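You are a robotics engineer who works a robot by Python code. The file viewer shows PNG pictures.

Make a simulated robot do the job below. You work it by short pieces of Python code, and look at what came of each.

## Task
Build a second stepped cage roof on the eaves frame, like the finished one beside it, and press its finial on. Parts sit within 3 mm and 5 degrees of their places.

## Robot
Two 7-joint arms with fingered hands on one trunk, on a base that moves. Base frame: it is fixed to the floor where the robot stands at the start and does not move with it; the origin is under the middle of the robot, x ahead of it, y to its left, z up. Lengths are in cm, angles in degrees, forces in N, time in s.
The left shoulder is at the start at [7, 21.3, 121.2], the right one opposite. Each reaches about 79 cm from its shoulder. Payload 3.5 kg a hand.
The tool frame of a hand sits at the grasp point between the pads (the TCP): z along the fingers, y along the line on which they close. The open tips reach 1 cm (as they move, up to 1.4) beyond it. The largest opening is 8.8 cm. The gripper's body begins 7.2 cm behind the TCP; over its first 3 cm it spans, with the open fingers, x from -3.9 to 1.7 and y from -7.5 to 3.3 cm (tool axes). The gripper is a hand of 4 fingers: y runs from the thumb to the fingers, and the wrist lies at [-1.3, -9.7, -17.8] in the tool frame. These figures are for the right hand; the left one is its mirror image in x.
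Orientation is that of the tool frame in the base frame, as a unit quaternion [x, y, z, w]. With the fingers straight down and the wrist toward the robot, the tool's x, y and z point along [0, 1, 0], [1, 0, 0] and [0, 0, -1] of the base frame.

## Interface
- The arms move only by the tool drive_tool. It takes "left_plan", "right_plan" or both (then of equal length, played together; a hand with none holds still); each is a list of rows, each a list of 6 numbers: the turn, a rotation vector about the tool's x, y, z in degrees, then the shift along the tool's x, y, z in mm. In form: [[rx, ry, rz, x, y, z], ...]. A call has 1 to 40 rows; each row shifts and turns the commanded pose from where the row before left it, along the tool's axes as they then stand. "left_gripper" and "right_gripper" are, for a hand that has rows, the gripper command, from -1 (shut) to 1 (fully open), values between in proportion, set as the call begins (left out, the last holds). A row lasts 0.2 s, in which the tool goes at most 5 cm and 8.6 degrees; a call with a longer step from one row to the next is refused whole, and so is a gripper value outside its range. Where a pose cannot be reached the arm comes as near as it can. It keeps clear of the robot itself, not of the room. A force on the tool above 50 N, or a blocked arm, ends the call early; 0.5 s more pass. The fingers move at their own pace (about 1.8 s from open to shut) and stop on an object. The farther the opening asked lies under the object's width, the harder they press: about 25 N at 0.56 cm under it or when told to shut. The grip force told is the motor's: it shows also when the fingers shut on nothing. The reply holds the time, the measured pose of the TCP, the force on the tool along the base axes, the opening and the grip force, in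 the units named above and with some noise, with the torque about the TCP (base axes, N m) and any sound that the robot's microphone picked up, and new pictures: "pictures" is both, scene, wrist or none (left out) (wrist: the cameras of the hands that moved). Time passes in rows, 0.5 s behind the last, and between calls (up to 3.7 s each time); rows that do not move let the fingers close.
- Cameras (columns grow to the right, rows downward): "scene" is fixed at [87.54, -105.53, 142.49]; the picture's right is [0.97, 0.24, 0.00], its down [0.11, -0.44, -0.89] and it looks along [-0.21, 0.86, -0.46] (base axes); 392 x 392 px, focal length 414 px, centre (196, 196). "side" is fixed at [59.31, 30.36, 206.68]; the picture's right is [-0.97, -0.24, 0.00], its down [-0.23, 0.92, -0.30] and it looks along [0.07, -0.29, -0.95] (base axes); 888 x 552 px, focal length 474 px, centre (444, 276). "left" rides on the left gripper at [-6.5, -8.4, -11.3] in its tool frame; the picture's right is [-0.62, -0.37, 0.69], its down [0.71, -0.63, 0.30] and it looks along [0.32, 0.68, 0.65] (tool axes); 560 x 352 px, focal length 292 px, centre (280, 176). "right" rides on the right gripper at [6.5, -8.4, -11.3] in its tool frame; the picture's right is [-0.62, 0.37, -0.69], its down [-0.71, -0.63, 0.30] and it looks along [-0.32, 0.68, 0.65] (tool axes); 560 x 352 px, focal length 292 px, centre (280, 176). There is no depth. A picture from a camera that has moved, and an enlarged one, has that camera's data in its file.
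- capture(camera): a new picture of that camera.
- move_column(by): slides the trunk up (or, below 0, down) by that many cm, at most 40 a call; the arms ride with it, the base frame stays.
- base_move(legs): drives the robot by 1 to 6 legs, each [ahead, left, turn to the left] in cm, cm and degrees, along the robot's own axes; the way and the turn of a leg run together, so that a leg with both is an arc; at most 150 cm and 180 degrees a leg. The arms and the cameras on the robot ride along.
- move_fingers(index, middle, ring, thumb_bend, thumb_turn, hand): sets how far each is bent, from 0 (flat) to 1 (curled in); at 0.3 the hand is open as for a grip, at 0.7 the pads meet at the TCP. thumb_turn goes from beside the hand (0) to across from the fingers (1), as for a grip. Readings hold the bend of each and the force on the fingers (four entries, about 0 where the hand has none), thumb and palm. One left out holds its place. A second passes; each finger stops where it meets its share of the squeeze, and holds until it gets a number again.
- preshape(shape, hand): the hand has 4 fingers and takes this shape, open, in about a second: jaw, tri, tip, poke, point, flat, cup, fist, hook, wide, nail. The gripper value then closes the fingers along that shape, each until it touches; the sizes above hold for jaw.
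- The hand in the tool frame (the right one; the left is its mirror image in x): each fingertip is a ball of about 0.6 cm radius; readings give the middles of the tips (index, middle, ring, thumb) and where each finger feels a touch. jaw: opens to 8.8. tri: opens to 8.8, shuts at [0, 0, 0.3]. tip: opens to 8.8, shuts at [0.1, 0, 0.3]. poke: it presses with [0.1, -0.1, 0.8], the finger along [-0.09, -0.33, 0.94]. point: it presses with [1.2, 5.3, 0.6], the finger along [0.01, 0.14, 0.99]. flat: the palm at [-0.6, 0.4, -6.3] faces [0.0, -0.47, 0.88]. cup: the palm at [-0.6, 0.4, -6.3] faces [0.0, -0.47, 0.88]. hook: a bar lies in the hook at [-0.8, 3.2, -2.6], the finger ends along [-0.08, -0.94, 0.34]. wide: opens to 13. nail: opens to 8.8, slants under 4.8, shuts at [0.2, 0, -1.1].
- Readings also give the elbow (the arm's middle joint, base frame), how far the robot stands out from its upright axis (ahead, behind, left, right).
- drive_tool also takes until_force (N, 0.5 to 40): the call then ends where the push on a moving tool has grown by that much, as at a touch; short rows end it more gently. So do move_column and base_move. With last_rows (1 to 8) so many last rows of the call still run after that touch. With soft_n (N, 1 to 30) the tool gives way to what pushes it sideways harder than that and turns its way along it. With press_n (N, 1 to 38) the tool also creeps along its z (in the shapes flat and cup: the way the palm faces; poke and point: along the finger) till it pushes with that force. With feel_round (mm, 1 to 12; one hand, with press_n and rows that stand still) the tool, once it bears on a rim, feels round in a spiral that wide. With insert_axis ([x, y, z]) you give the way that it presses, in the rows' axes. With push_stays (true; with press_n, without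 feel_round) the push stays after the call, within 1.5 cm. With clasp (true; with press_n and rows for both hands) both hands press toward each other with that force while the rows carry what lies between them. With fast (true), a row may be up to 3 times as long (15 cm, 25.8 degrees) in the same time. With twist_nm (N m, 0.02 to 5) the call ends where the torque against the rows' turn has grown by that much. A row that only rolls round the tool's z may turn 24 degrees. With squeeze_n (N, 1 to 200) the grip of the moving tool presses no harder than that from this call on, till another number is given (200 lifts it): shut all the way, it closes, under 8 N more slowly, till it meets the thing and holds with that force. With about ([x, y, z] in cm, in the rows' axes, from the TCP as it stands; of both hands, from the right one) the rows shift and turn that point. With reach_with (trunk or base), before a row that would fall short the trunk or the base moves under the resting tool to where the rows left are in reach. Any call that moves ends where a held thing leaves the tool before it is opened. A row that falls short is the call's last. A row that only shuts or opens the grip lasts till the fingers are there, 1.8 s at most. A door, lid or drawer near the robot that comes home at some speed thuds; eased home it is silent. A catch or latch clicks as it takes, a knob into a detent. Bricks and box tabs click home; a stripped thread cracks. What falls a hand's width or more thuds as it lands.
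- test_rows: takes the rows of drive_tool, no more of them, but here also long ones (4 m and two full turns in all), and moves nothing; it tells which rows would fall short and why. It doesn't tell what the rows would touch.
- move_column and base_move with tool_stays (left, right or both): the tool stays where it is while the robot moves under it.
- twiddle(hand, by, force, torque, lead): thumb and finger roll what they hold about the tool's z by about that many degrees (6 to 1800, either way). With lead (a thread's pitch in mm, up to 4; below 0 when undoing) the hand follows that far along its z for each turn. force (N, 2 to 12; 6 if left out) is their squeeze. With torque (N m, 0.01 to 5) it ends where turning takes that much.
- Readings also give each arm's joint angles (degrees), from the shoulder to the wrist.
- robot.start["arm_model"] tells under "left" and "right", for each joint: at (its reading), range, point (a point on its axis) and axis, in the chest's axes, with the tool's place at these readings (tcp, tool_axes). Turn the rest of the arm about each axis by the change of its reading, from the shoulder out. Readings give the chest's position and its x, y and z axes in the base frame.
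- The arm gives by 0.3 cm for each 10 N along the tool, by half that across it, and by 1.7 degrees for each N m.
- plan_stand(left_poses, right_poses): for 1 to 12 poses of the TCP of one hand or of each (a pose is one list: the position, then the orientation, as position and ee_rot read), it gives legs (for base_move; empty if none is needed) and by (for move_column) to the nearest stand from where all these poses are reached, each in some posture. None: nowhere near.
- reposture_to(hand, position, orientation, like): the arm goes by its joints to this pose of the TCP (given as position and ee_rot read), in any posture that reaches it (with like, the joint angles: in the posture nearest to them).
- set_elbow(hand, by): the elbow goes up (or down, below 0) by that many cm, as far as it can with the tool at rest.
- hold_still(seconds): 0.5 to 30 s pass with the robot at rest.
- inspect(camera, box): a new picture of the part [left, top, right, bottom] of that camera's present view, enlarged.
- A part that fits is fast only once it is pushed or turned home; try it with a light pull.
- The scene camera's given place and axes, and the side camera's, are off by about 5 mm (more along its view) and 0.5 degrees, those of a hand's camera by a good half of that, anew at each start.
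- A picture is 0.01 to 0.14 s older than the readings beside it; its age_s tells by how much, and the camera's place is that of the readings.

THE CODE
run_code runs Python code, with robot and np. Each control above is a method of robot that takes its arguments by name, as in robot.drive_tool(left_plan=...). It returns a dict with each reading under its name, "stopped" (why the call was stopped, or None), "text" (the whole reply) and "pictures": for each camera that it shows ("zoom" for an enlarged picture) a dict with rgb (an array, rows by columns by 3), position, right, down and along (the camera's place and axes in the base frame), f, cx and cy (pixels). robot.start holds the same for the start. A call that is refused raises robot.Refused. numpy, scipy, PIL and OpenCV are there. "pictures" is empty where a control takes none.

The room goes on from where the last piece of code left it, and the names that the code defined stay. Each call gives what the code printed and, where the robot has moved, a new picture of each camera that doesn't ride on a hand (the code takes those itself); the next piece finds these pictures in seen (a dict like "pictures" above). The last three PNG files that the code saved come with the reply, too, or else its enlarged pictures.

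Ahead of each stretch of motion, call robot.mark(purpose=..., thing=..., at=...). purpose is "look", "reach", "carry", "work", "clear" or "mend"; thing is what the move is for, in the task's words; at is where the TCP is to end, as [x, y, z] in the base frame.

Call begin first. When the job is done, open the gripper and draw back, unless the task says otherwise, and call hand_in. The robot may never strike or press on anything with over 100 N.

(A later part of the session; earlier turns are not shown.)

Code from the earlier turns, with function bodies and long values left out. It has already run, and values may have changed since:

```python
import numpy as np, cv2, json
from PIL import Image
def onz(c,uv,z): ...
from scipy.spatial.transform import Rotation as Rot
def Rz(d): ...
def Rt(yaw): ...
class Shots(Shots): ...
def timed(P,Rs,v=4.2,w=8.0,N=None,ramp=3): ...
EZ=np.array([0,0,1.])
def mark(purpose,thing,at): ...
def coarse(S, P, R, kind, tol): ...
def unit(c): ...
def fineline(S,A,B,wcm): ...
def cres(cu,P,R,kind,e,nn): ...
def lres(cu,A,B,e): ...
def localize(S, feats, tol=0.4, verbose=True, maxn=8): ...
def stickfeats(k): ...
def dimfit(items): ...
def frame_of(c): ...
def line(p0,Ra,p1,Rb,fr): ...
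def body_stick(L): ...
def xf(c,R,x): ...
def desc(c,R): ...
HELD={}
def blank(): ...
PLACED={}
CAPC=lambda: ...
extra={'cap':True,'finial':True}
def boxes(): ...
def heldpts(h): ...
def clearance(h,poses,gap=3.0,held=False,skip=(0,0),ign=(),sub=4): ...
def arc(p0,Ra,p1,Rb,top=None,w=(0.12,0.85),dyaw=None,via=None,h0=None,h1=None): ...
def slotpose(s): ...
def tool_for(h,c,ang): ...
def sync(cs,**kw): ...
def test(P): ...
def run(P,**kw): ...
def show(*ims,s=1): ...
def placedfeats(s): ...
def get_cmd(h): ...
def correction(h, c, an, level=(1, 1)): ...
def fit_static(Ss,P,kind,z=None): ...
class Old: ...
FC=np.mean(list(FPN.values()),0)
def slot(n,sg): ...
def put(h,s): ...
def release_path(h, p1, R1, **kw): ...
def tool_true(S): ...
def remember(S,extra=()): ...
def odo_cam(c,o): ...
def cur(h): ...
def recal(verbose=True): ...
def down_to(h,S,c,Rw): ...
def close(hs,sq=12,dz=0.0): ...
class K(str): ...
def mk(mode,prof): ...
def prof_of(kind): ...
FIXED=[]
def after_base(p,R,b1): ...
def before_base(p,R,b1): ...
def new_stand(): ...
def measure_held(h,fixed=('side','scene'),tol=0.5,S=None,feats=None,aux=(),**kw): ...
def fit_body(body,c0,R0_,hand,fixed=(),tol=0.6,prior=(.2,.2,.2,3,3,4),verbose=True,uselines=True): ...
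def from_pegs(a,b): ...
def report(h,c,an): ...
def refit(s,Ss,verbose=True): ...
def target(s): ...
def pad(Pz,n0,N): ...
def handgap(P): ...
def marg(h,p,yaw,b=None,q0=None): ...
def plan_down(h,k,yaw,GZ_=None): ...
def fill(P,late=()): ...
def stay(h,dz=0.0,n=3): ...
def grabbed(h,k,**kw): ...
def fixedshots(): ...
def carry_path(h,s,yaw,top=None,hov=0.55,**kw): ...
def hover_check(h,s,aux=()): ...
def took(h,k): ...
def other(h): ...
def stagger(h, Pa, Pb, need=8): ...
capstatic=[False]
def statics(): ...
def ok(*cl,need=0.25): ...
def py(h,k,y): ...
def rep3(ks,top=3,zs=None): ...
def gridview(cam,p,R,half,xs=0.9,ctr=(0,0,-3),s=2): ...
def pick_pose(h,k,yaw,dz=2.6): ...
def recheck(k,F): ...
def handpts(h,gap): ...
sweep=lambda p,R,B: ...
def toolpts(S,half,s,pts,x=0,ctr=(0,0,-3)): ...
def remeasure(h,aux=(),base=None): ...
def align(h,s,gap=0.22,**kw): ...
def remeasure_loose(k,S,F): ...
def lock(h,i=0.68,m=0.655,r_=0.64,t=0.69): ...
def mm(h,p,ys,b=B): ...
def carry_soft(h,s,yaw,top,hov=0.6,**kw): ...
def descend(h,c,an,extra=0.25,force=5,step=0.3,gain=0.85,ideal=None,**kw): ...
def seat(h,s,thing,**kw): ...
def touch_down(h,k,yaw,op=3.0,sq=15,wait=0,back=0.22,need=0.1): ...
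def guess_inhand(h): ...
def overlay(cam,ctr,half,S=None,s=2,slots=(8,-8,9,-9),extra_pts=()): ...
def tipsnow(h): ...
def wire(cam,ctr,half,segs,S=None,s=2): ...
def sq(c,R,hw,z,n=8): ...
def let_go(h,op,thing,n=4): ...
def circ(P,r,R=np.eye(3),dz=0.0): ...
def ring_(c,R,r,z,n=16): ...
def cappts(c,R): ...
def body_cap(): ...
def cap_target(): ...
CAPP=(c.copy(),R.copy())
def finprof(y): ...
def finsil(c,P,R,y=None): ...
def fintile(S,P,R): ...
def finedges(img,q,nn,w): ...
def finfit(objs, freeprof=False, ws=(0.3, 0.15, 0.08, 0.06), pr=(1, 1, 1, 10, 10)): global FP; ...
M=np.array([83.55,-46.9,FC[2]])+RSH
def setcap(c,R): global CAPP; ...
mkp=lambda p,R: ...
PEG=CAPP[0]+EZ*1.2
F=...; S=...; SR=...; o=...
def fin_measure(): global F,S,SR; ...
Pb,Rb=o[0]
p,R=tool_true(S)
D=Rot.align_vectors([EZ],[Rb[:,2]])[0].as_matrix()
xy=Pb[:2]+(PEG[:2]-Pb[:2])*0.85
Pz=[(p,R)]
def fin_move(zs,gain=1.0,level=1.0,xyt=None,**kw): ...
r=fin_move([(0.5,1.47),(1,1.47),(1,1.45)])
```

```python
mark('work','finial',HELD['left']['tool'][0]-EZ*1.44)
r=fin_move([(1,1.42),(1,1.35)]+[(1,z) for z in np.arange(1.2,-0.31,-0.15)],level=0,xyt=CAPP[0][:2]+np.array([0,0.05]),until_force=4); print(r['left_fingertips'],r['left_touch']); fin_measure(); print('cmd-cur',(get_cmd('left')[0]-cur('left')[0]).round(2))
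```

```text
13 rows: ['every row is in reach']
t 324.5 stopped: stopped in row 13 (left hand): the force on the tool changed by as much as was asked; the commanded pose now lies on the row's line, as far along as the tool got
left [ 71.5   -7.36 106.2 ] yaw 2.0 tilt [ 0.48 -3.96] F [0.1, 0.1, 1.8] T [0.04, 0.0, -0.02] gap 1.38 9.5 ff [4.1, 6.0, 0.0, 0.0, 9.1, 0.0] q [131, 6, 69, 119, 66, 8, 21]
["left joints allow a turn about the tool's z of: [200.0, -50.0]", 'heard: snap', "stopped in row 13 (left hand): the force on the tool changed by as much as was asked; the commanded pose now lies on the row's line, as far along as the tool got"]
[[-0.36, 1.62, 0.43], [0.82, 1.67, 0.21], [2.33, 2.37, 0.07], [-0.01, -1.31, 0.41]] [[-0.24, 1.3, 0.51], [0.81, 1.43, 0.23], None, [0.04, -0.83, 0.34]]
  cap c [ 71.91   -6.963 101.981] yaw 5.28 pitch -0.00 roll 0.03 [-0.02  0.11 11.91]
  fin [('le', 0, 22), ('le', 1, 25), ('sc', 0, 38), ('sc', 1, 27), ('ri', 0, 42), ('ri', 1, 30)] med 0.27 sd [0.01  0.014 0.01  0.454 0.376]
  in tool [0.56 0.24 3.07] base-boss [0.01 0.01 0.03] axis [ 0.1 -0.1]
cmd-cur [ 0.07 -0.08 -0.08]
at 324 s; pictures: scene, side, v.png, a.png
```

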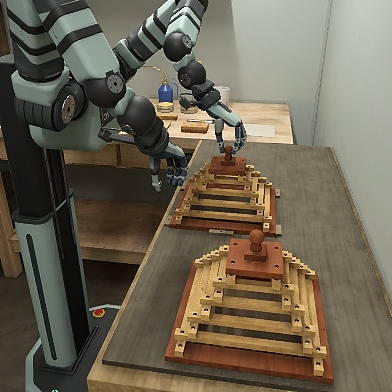

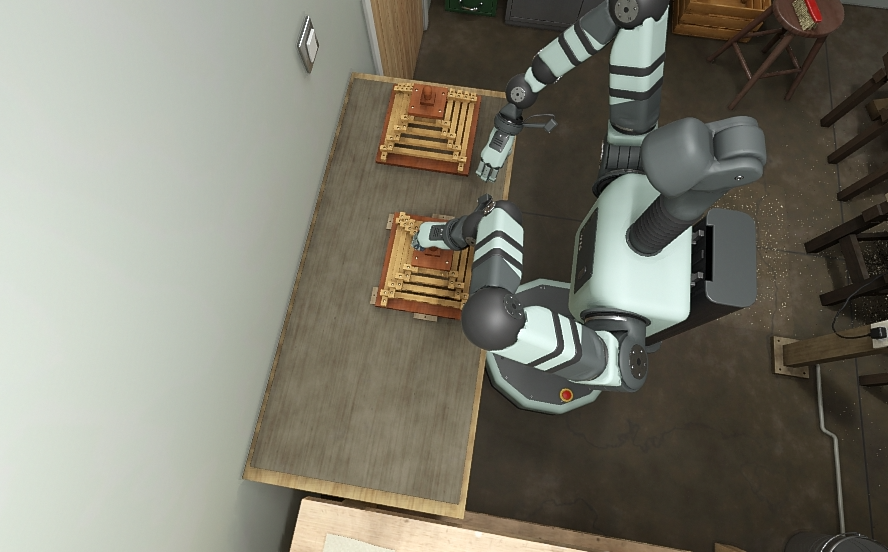

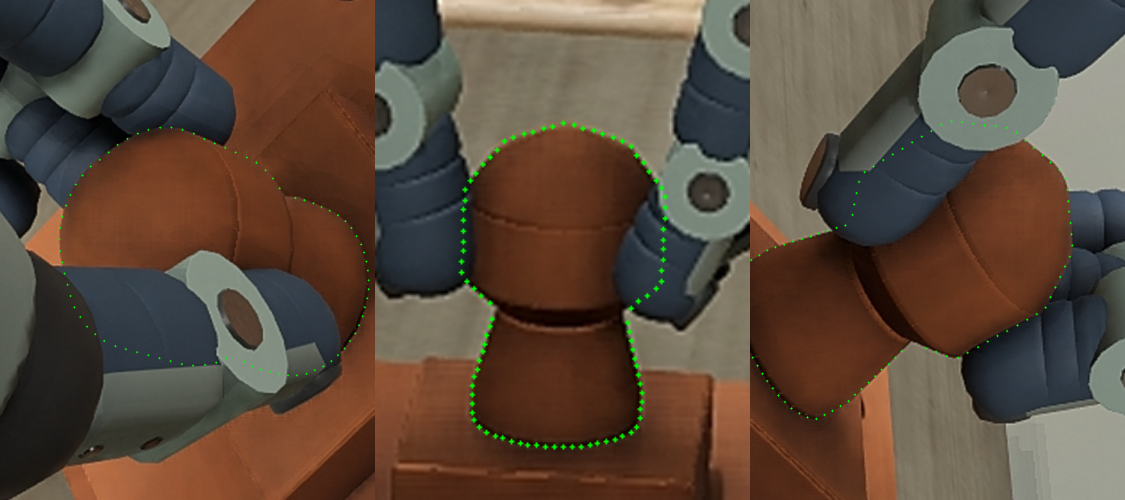

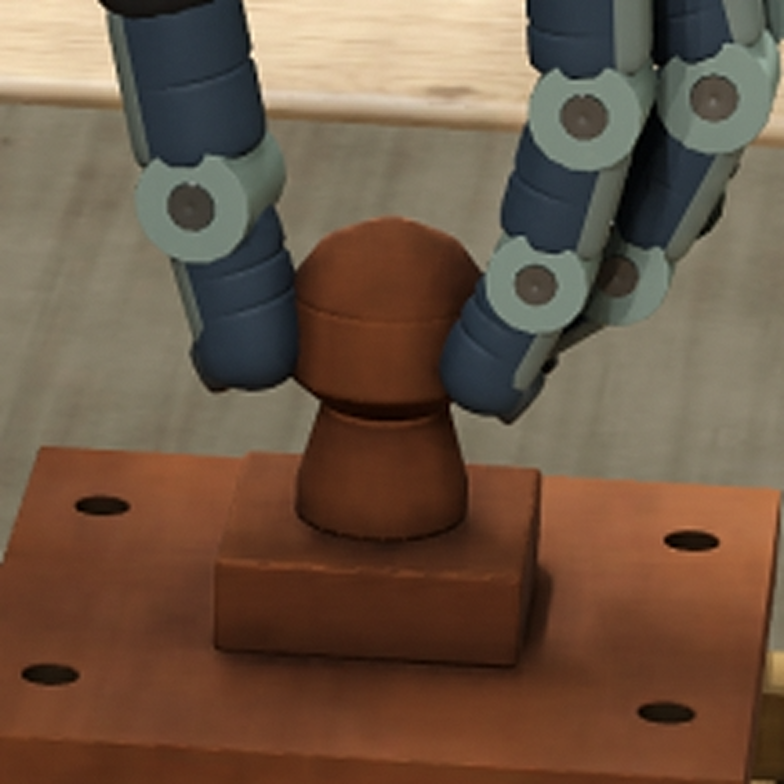

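```python
p,R=get_cmd('left'); mark('work','finial',p+EZ*0.3)
r=run({'left':[(p,R),(p+EZ*0.15,R),(p+EZ*0.3,R)]}); print(r['left_fingertips'])
capstatic[0]=False; SR=Shots('right'); localize(SR,statics(),0.5,verbose=False); F=fixedshots()
cL,RL=fit_body(dict(f=body_cap()['f'][:4],ln=[]),CAPP[0]+EZ*0.1,CAPP[1],SR,F,0.4,uselines=False,prior=(.2,.2,.2,2,2,1)); print('cap',desc(cL,RL),'rise',(cL-CAPP[0]).round(2))
P_,R_=finfit([(cL+RL[:,2]*1.2,RL,[F[1],SR])])[0]; print('finial base - boss top',(P_-cL-RL[:,2]*1.2).round(2),'rise',(P_-HELD['left']['world'][0]).round(2))
a,cz=wire('scene',PEG,24,[]); Image.fromarray(a).save('a.png')
```

```text
t 325.1 stopped: None
left [ 71.51  -7.25 106.36] yaw 2.0 tilt [ 0.48 -3.96] F [0.4, 0.6, -0.5] T [0.0, 0.01, -0.02] gap 1.38 9.5 ff [3.9, 5.8, 0.1, 0.0, 9.0, 0.0] q [131, 6, 69, 119, 66, 8, 21]
["left joints allow a turn about the tool's z of: [200.0, -50.0]"]
[[-0.36, 1.62, 0.43], [0.82, 1.67, 0.21], [2.33, 2.37, 0.07], [0.06, -1.26, 0.45]]
  fit rih+- rih-+ rih-- sih++ sih-+ sch++ sch+- sch-+ sch-- | lines 0 static 3 med 0.77 sd [0.003 0.004 0.003 0.046 0.038 0.044] dp [ 0.02  0.03  0.06 -0.05  0.04  0.  ]
cap c [ 71.838  -6.946 102.048] yaw 5.44 pitch 0.28 roll -0.56 rise [-0.07  0.02  0.07]
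  fin [('sc', 0, 38), ('sc', 1, 27), ('ri', 0, 43), ('ri', 1, 30)] med 0.32 sd [0.01  0.028 0.012 0.988 0.428]
finial base - boss top [0.   0.01 0.03] rise [-0.08  0.02  0.06]
at 325 s; pictures: scene, side, v.png, a.png
```

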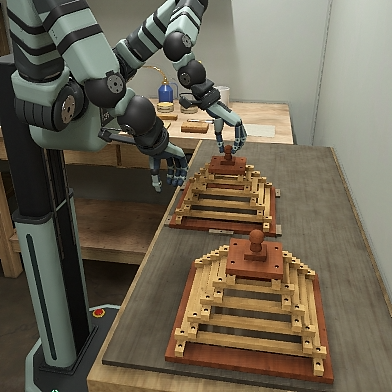

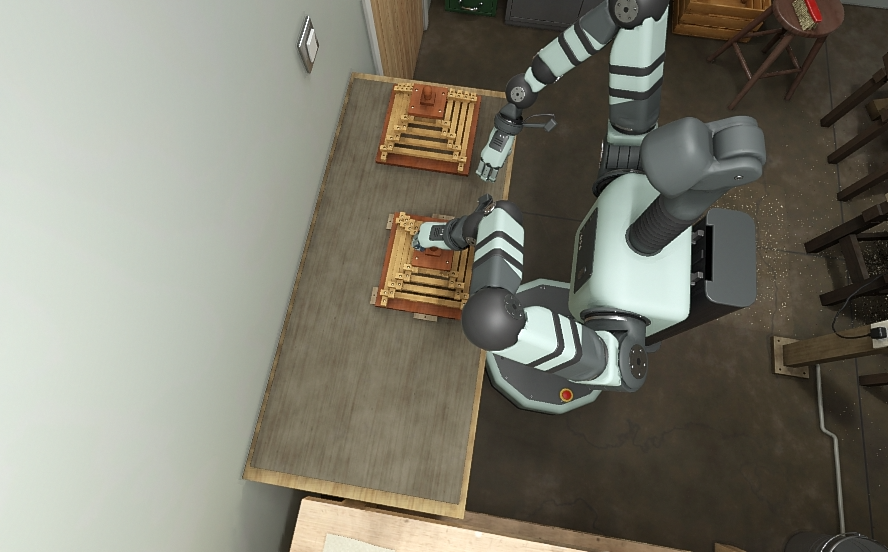

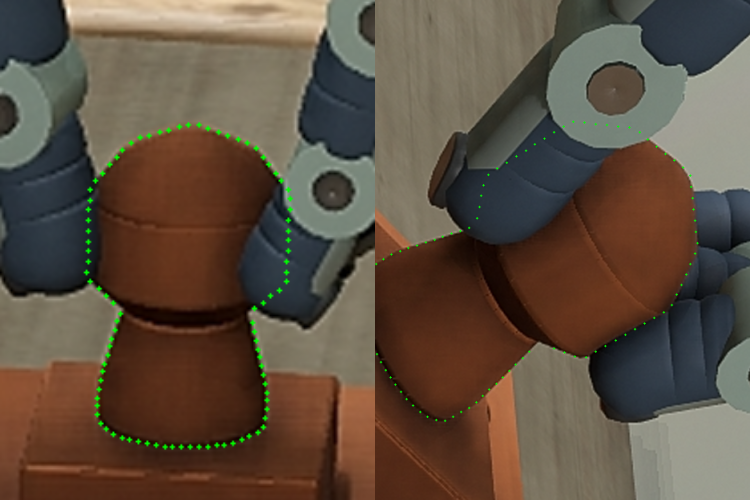

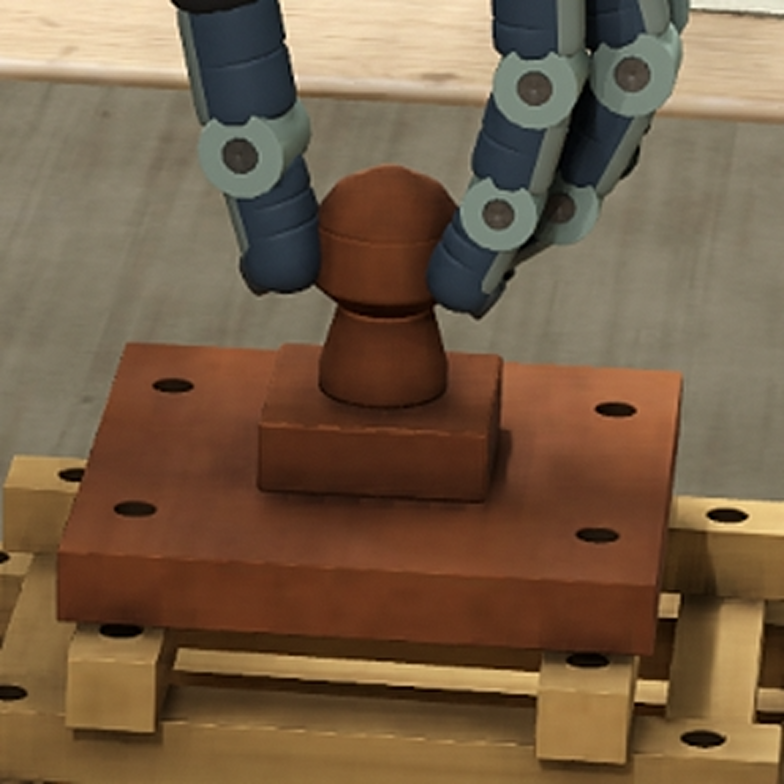

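```python
p,R=get_cmd('left'); d=np.array([0.08,-0.11,0]); mark('work','finial',p-EZ*0.3)
r=run({'left':[(p,R),(p+d*0.8-EZ*0.08,R),(p+d-EZ*0.22,R),(p+d-EZ*0.36,R)]},until_force=5); print(r['left_fingertips'])
capstatic[0]=False; SR=Shots('right'); localize(SR,statics(),0.5,verbose=False); F=fixedshots()
cL,RL=fit_body(dict(f=body_cap()['f'][:4],ln=[]),CAPP[0],CAPP[1],SR,F,0.4,uselines=False,prior=(.2,.2,.2,2,2,1)); print('cap',desc(cL,RL),'off frame centre',(cL-FC).round(2)); setcap(cL,RL); blank()
```

```text
t 326.0 stopped: None
left [ 71.64  -7.45 106.14] yaw 2.0 tilt [ 0.65 -4.12] F [0.3, -0.2, 2.4] T [0.01, -0.01, -0.01] gap 1.38 9.5 ff [3.9, 5.8, 0.1, 0.1, 9.4, 0.0] q [131, 6, 69, 119, 66, 9, 21]
["left joints allow a turn about the tool's z of: [200.0, -50.0]"]
[[-0.36, 1.62, 0.43], [0.82, 1.67, 0.21], [2.33, 2.37, 0.07], [0.06, -1.26, 0.45]]
  fit rih+- rih-+ rih-- sih++ sih-+ sch++ sch+- sch-+ sch-- | lines 0 static 3 med 0.85 sd [0.004 0.005 0.003 0.046 0.042 0.051] dp [ 0.03  0.02  0.05 -0.06  0.04  0.  ]
cap c [ 71.942  -7.003 101.982] yaw 5.51 pitch -0.00 roll 0.03 off frame centre [1.000e-02 7.000e-02 1.191e+01]
at 326 s; pictures: scene, side, v.png
```

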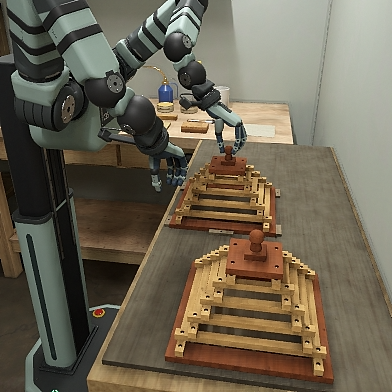

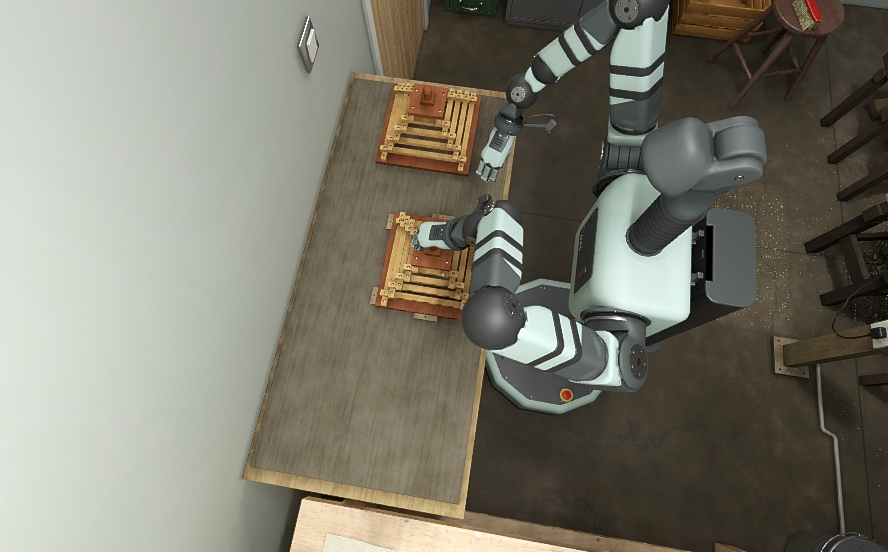

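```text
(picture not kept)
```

```python
HELD.pop('left'); FINIAL=CAPP[0]+EZ*1.2; extra['finial']=True
END=np.array([73,22,110.]); mkp=lambda p,R:timed(*arc(p,R,END,Rt(-15),top=114,h1=0.5,w=(0.2,0.9)))
PL=mkp(*cur('left'))
if ok(clearance('left',PL,6.0)) and test({'left':PL}):
    r=let_go('left',6.0,'finial')
    if r['left_finger_gap']>4.5 and not r.get('left_touch'):
        PL=mkp(*get_cmd('left')); mark('clear','finial',END); r=run({'left':PL})
        b,_=wire('scene',FC+EZ*7,66,[]); Image.fromarray(b).save('a.png')
        b,_=wire('side',FC+EZ*5,70,[],s=1); Image.fromarray(b).save('b.png')
```

```text
[('finial', (1.45, 1)), ('capboss', (2.31, 1)), ('cappeg', (2.53, 1)), ('cap', (3.02, 1))]
11 rows: ['every row is in reach']
t 328.7 stopped: None
left [ 71.58  -7.48 106.03] yaw 2.0 tilt [ 0.48 -3.96] F [-0.6, -0.2, -0.4] T [0.0, 0.01, 0.02] gap 6.09 0.1 ff [0.0, 0.1, 0.0, 0.0, 0.0, 0.1] q [131, 6, 69, 119, 66, 9, 21]
["left joints allow a turn about the tool's z of: [200.0, -50.0]"]
[[-0.49, 3.5, 0.22], [0.92, 3.61, 0.31], [2.34, 4.1, 0.07], [0.07, -3.8, 0.23]] None
t 331.9 stopped: None
left [ 72.84  21.78 110.07] yaw -15.08 tilt [ 0.14 -0.18] F [0.4, -0.4, 0.2] T [0.01, -0.03, 0.03] gap 6.09 0.0 ff [0.0, 0.1, 0.1, 0.0, 0.0, 0.1] q [141, 66, 56, 119, 61, -4, -56]
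["left joints allow a turn about the tool's z of: [200.0, -250.0]"]
at 332 s; pictures: scene, side, a.png, b.png
```

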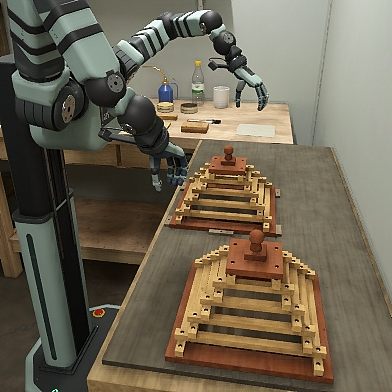

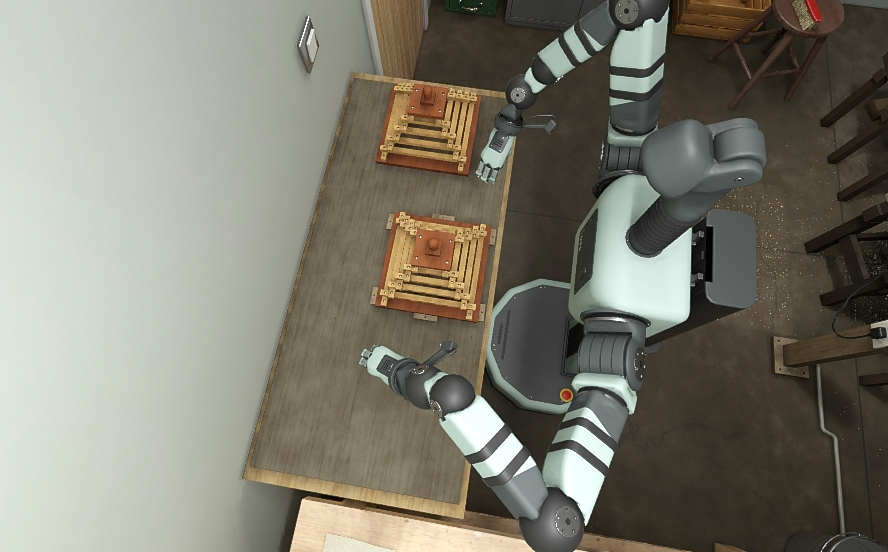

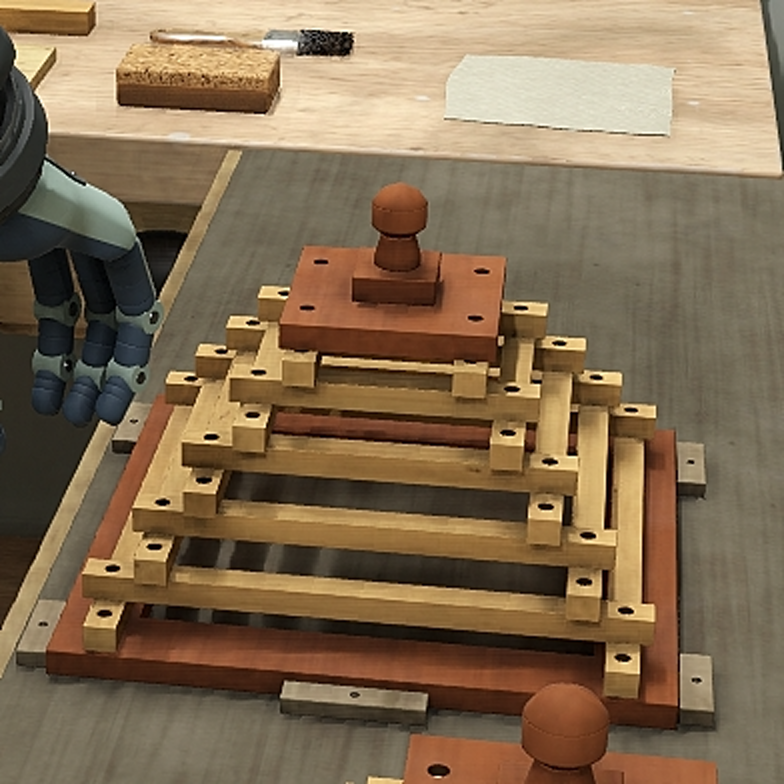

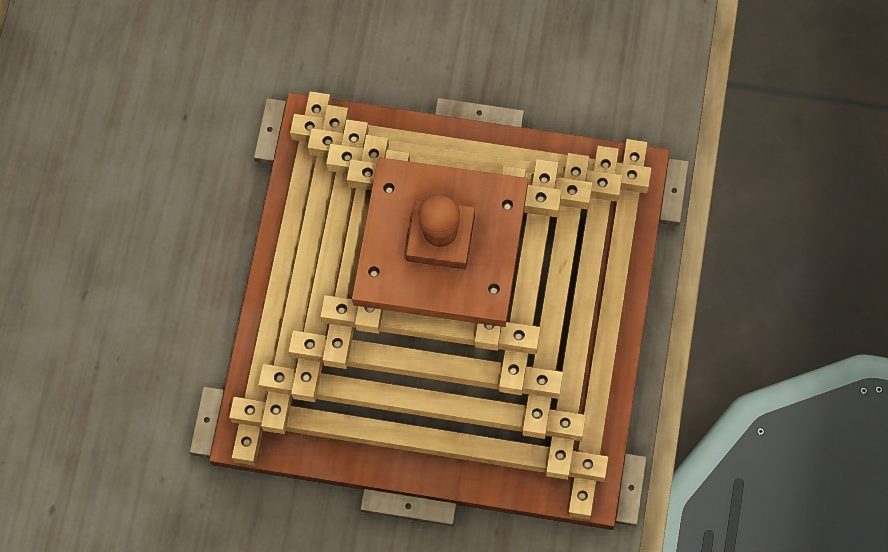

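```python
F=fixedshots(); SR=Shots('right'); capstatic[0]=False; localize(SR,statics(),0.5,verbose=False)
worst=0
for n in range(1,10):
    for s in(n,-n):
        c0,Ra,L=PLACED[s]; ci,ai=slotpose(s); o=[]
        for sg in(1,-1):
            P_=ci+Rz(ai)[:,0]*sg*L/2+np.array([0,0.06,-0.03]); ds=[]
            for S_ in F+[SR]:
                m=coarse(S_,P_,np.eye(3),'hole',0.2)
                if m: d=(onz(unit(S_.c),m['xy'],P_[2])-P_)[:2]+[0,0.06]; ds.append(S_.cam[:2]+str(d.round(2).tolist())); worst=max(worst,np.linalg.norm(d)) if S_.cam=='side' else worst
            o.append(' '.join(ds) or 'hidden')
        print(s,' | '.join(o))
print('worst (side camera)',round(worst,2))
cL,RL=fit_body(dict(f=body_cap()['f'][:4],ln=[]),CAPP[0],CAPP[1],SR,F,0.4,uselines=False,prior=(.2,.2,.2,2,2,1)); print('cap',desc(cL,RL),(cL-FC).round(2))
o=finfit([(cL+EZ*1.2,np.eye(3),F+[SR]),(M+EZ*13.33,np.eye(3),F)]); print('finial',(o[0][0]-cL-EZ*1.2).round(2),np.degrees(o[0][1][:2,2]).round(1),'model finial',(o[1][0]-M).round(2))
for nm,kind,P_ in FIXED:
    if nm.startswith('m'):
        m=coarse(F[0],P_,np.eye(3),kind,0.3)
        if m: print(nm,(onz(unit(F[0].c),m['xy'],P_[2])-P_)[:2].round(2).tolist(),end='; ')
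b,_=wire('scene',M+EZ*6,100,[]); Image.fromarray(b).save('a.png')
```

```text
1 si[0.02, 0.02] sc[0.0, 0.88] | si[-0.0, 0.02] sc[-0.0, 0.04]
-1 si[0.02, 0.03] sc[-0.52, 0.86] ri[0.51, 0.12] | si[0.0, 0.03] sc[-0.01, 0.05] ri[-0.0, 0.03]
2 si[-0.0, 0.05] sc[0.0, 0.06] | si[-0.0, 0.06] sc[-0.01, 0.08] ri[-0.0, 0.07]
-2 si[-0.0, 0.03] sc[0.0, 0.04] | si[0.0, 0.04] sc[-0.0, 0.05] ri[-0.01, 0.03]
3 si[-0.0, 0.05] sc[-0.04, 0.94] | si[0.02, 0.06] sc[0.02, 0.04]
-3 si[-0.02, 0.06] sc[-0.49, 0.92] | si[0.02, 0.07] sc[0.02, 0.06] ri[0.01, 0.05]
4 si[-0.01, 0.08] sc[0.0, 0.05] | si[-0.0, 0.1] sc[0.01, 0.06] ri[-0.01, 0.07]
-4 si[0.02, 0.09] sc[0.03, 0.05] | si[0.03, 0.11] sc[0.03, 0.07] ri[0.02, 0.08]
5 si[-0.04, 0.12] | si[-0.0, 0.12] sc[0.01, 0.06]
-5 si[-0.03, 0.13] | si[-0.0, 0.14] sc[0.02, 0.07] ri[-0.02, 0.09]
6 si[-0.04, 0.15] sc[-0.02, 0.06] | si[-0.03, 0.11] sc[-0.01, 0.02] ri[-0.04, 0.04]
-6 si[0.02, 0.16] sc[0.04, 0.07] | si[0.02, 0.11] sc[0.05, 0.03] ri[0.0, 0.05]
7 si[-0.07, 0.17] | si[-0.0, 0.18] sc[0.02, 0.07]
-7 si[-0.05, 0.09] | si[0.01, 0.1] sc[0.03, -0.01] ri[-0.03, 0.02]
8 si[-0.08, 0.16] sc[-0.06, 0.01] | si[-0.07, 0.07] sc[-0.05, -0.07] ri[-0.11, -0.05]
-8 si[-0.01, 0.18] sc[0.02, 0.04] | si[-0.0, 0.09] sc[0.02, -0.04] ri[-0.04, -0.01]
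9 ri[-0.49, -0.82] | hidden
-9 hidden | sc[0.08, -0.18]
worst (side camera) 0.19
  fit rih+- rih-+ rih-- sih++ sih+- sih-+ sih-- sch++ sch+- sch-+ sch-- | lines 0 static 3 med 0.76 sd [0.003 0.004 0.003 0.042 0.036 0.038] dp [ 0.08 -0.02  0.06 -0.01  0.03  0.08]
cap c [ 71.921  -7.005 101.983] yaw 5.42 pitch -0.02 roll -0.00 [-1.000e-02  7.000e-02  1.191e+01]
  fin [('si', 0, 29), ('si', 1, 29), ('sc', 0, 44), ('sc', 1, 50), ('ri', 0, 44), ('ri', 1, 50), ('si', 0, 32), ('si', 1, 35), ('sc', 0, 42), ('sc', 1, 49)] med 0.23 sd [0.008 0.012 0.008 0.49  0.236]
finial [0.   0.   0.03] [ 0.  -0.1] model finial [ 0.    0.03 13.33]
m1-1+1 [0.0, 0.0]; m1-1-1 [-0.0, -0.01]; m2+1+1 [0.0, -0.0]; m2-1+1 [-0.0, 0.0]; m2-1-1 [-0.0, -0.0]; m3+1+1 [-0.0, -0.0]; m3-1+1 [-0.0, 0.0]; m3-1-1 [0.0, 0.0]; m4+1+1 [-0.01, 0.0]; m4-1+1 [-0.0, 0.0]; m4-1-1 [0.0, 0.0]; m5+1+1 [-0.0, 0.0]; m5-1+1 [0.0, 0.0]; m5-1-1 [0.0, 0.0]; m6+1+1 [0.0, 0.0]; m6-1+1 [-0.0, -0.0]; m6-1-1 [-0.0, -0.0]; m7-1-1 [0.0, -0.01]; m8+1+1 [-0.0, 0.0]; m8-1+1 [0.0, 0.0]; m8-1-1 [0.0, -0.0];
at 332 s; pictures: v.png, a.png
```

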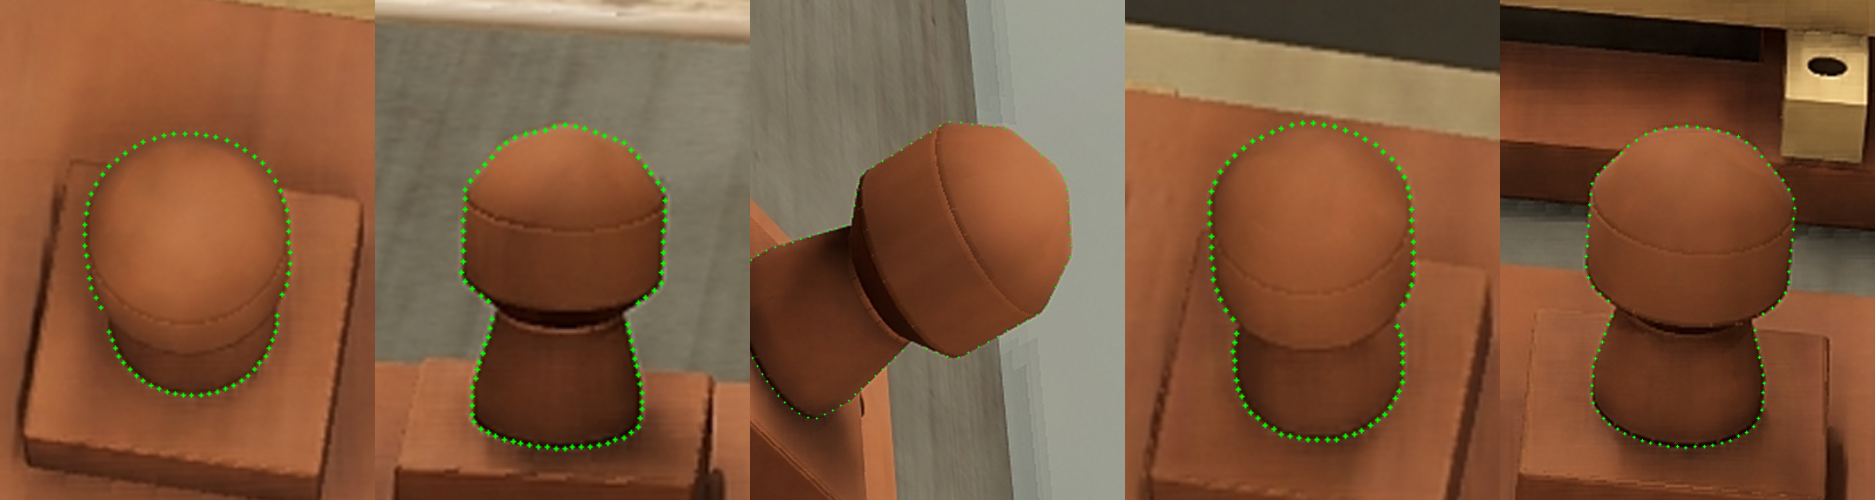

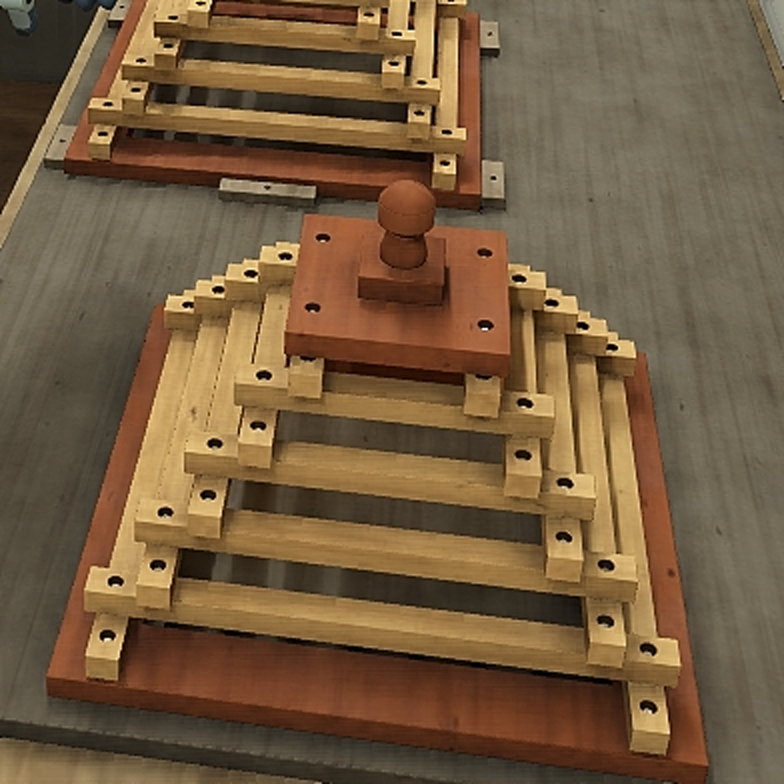

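Request:
hand_in()

```text
Handed in.
```

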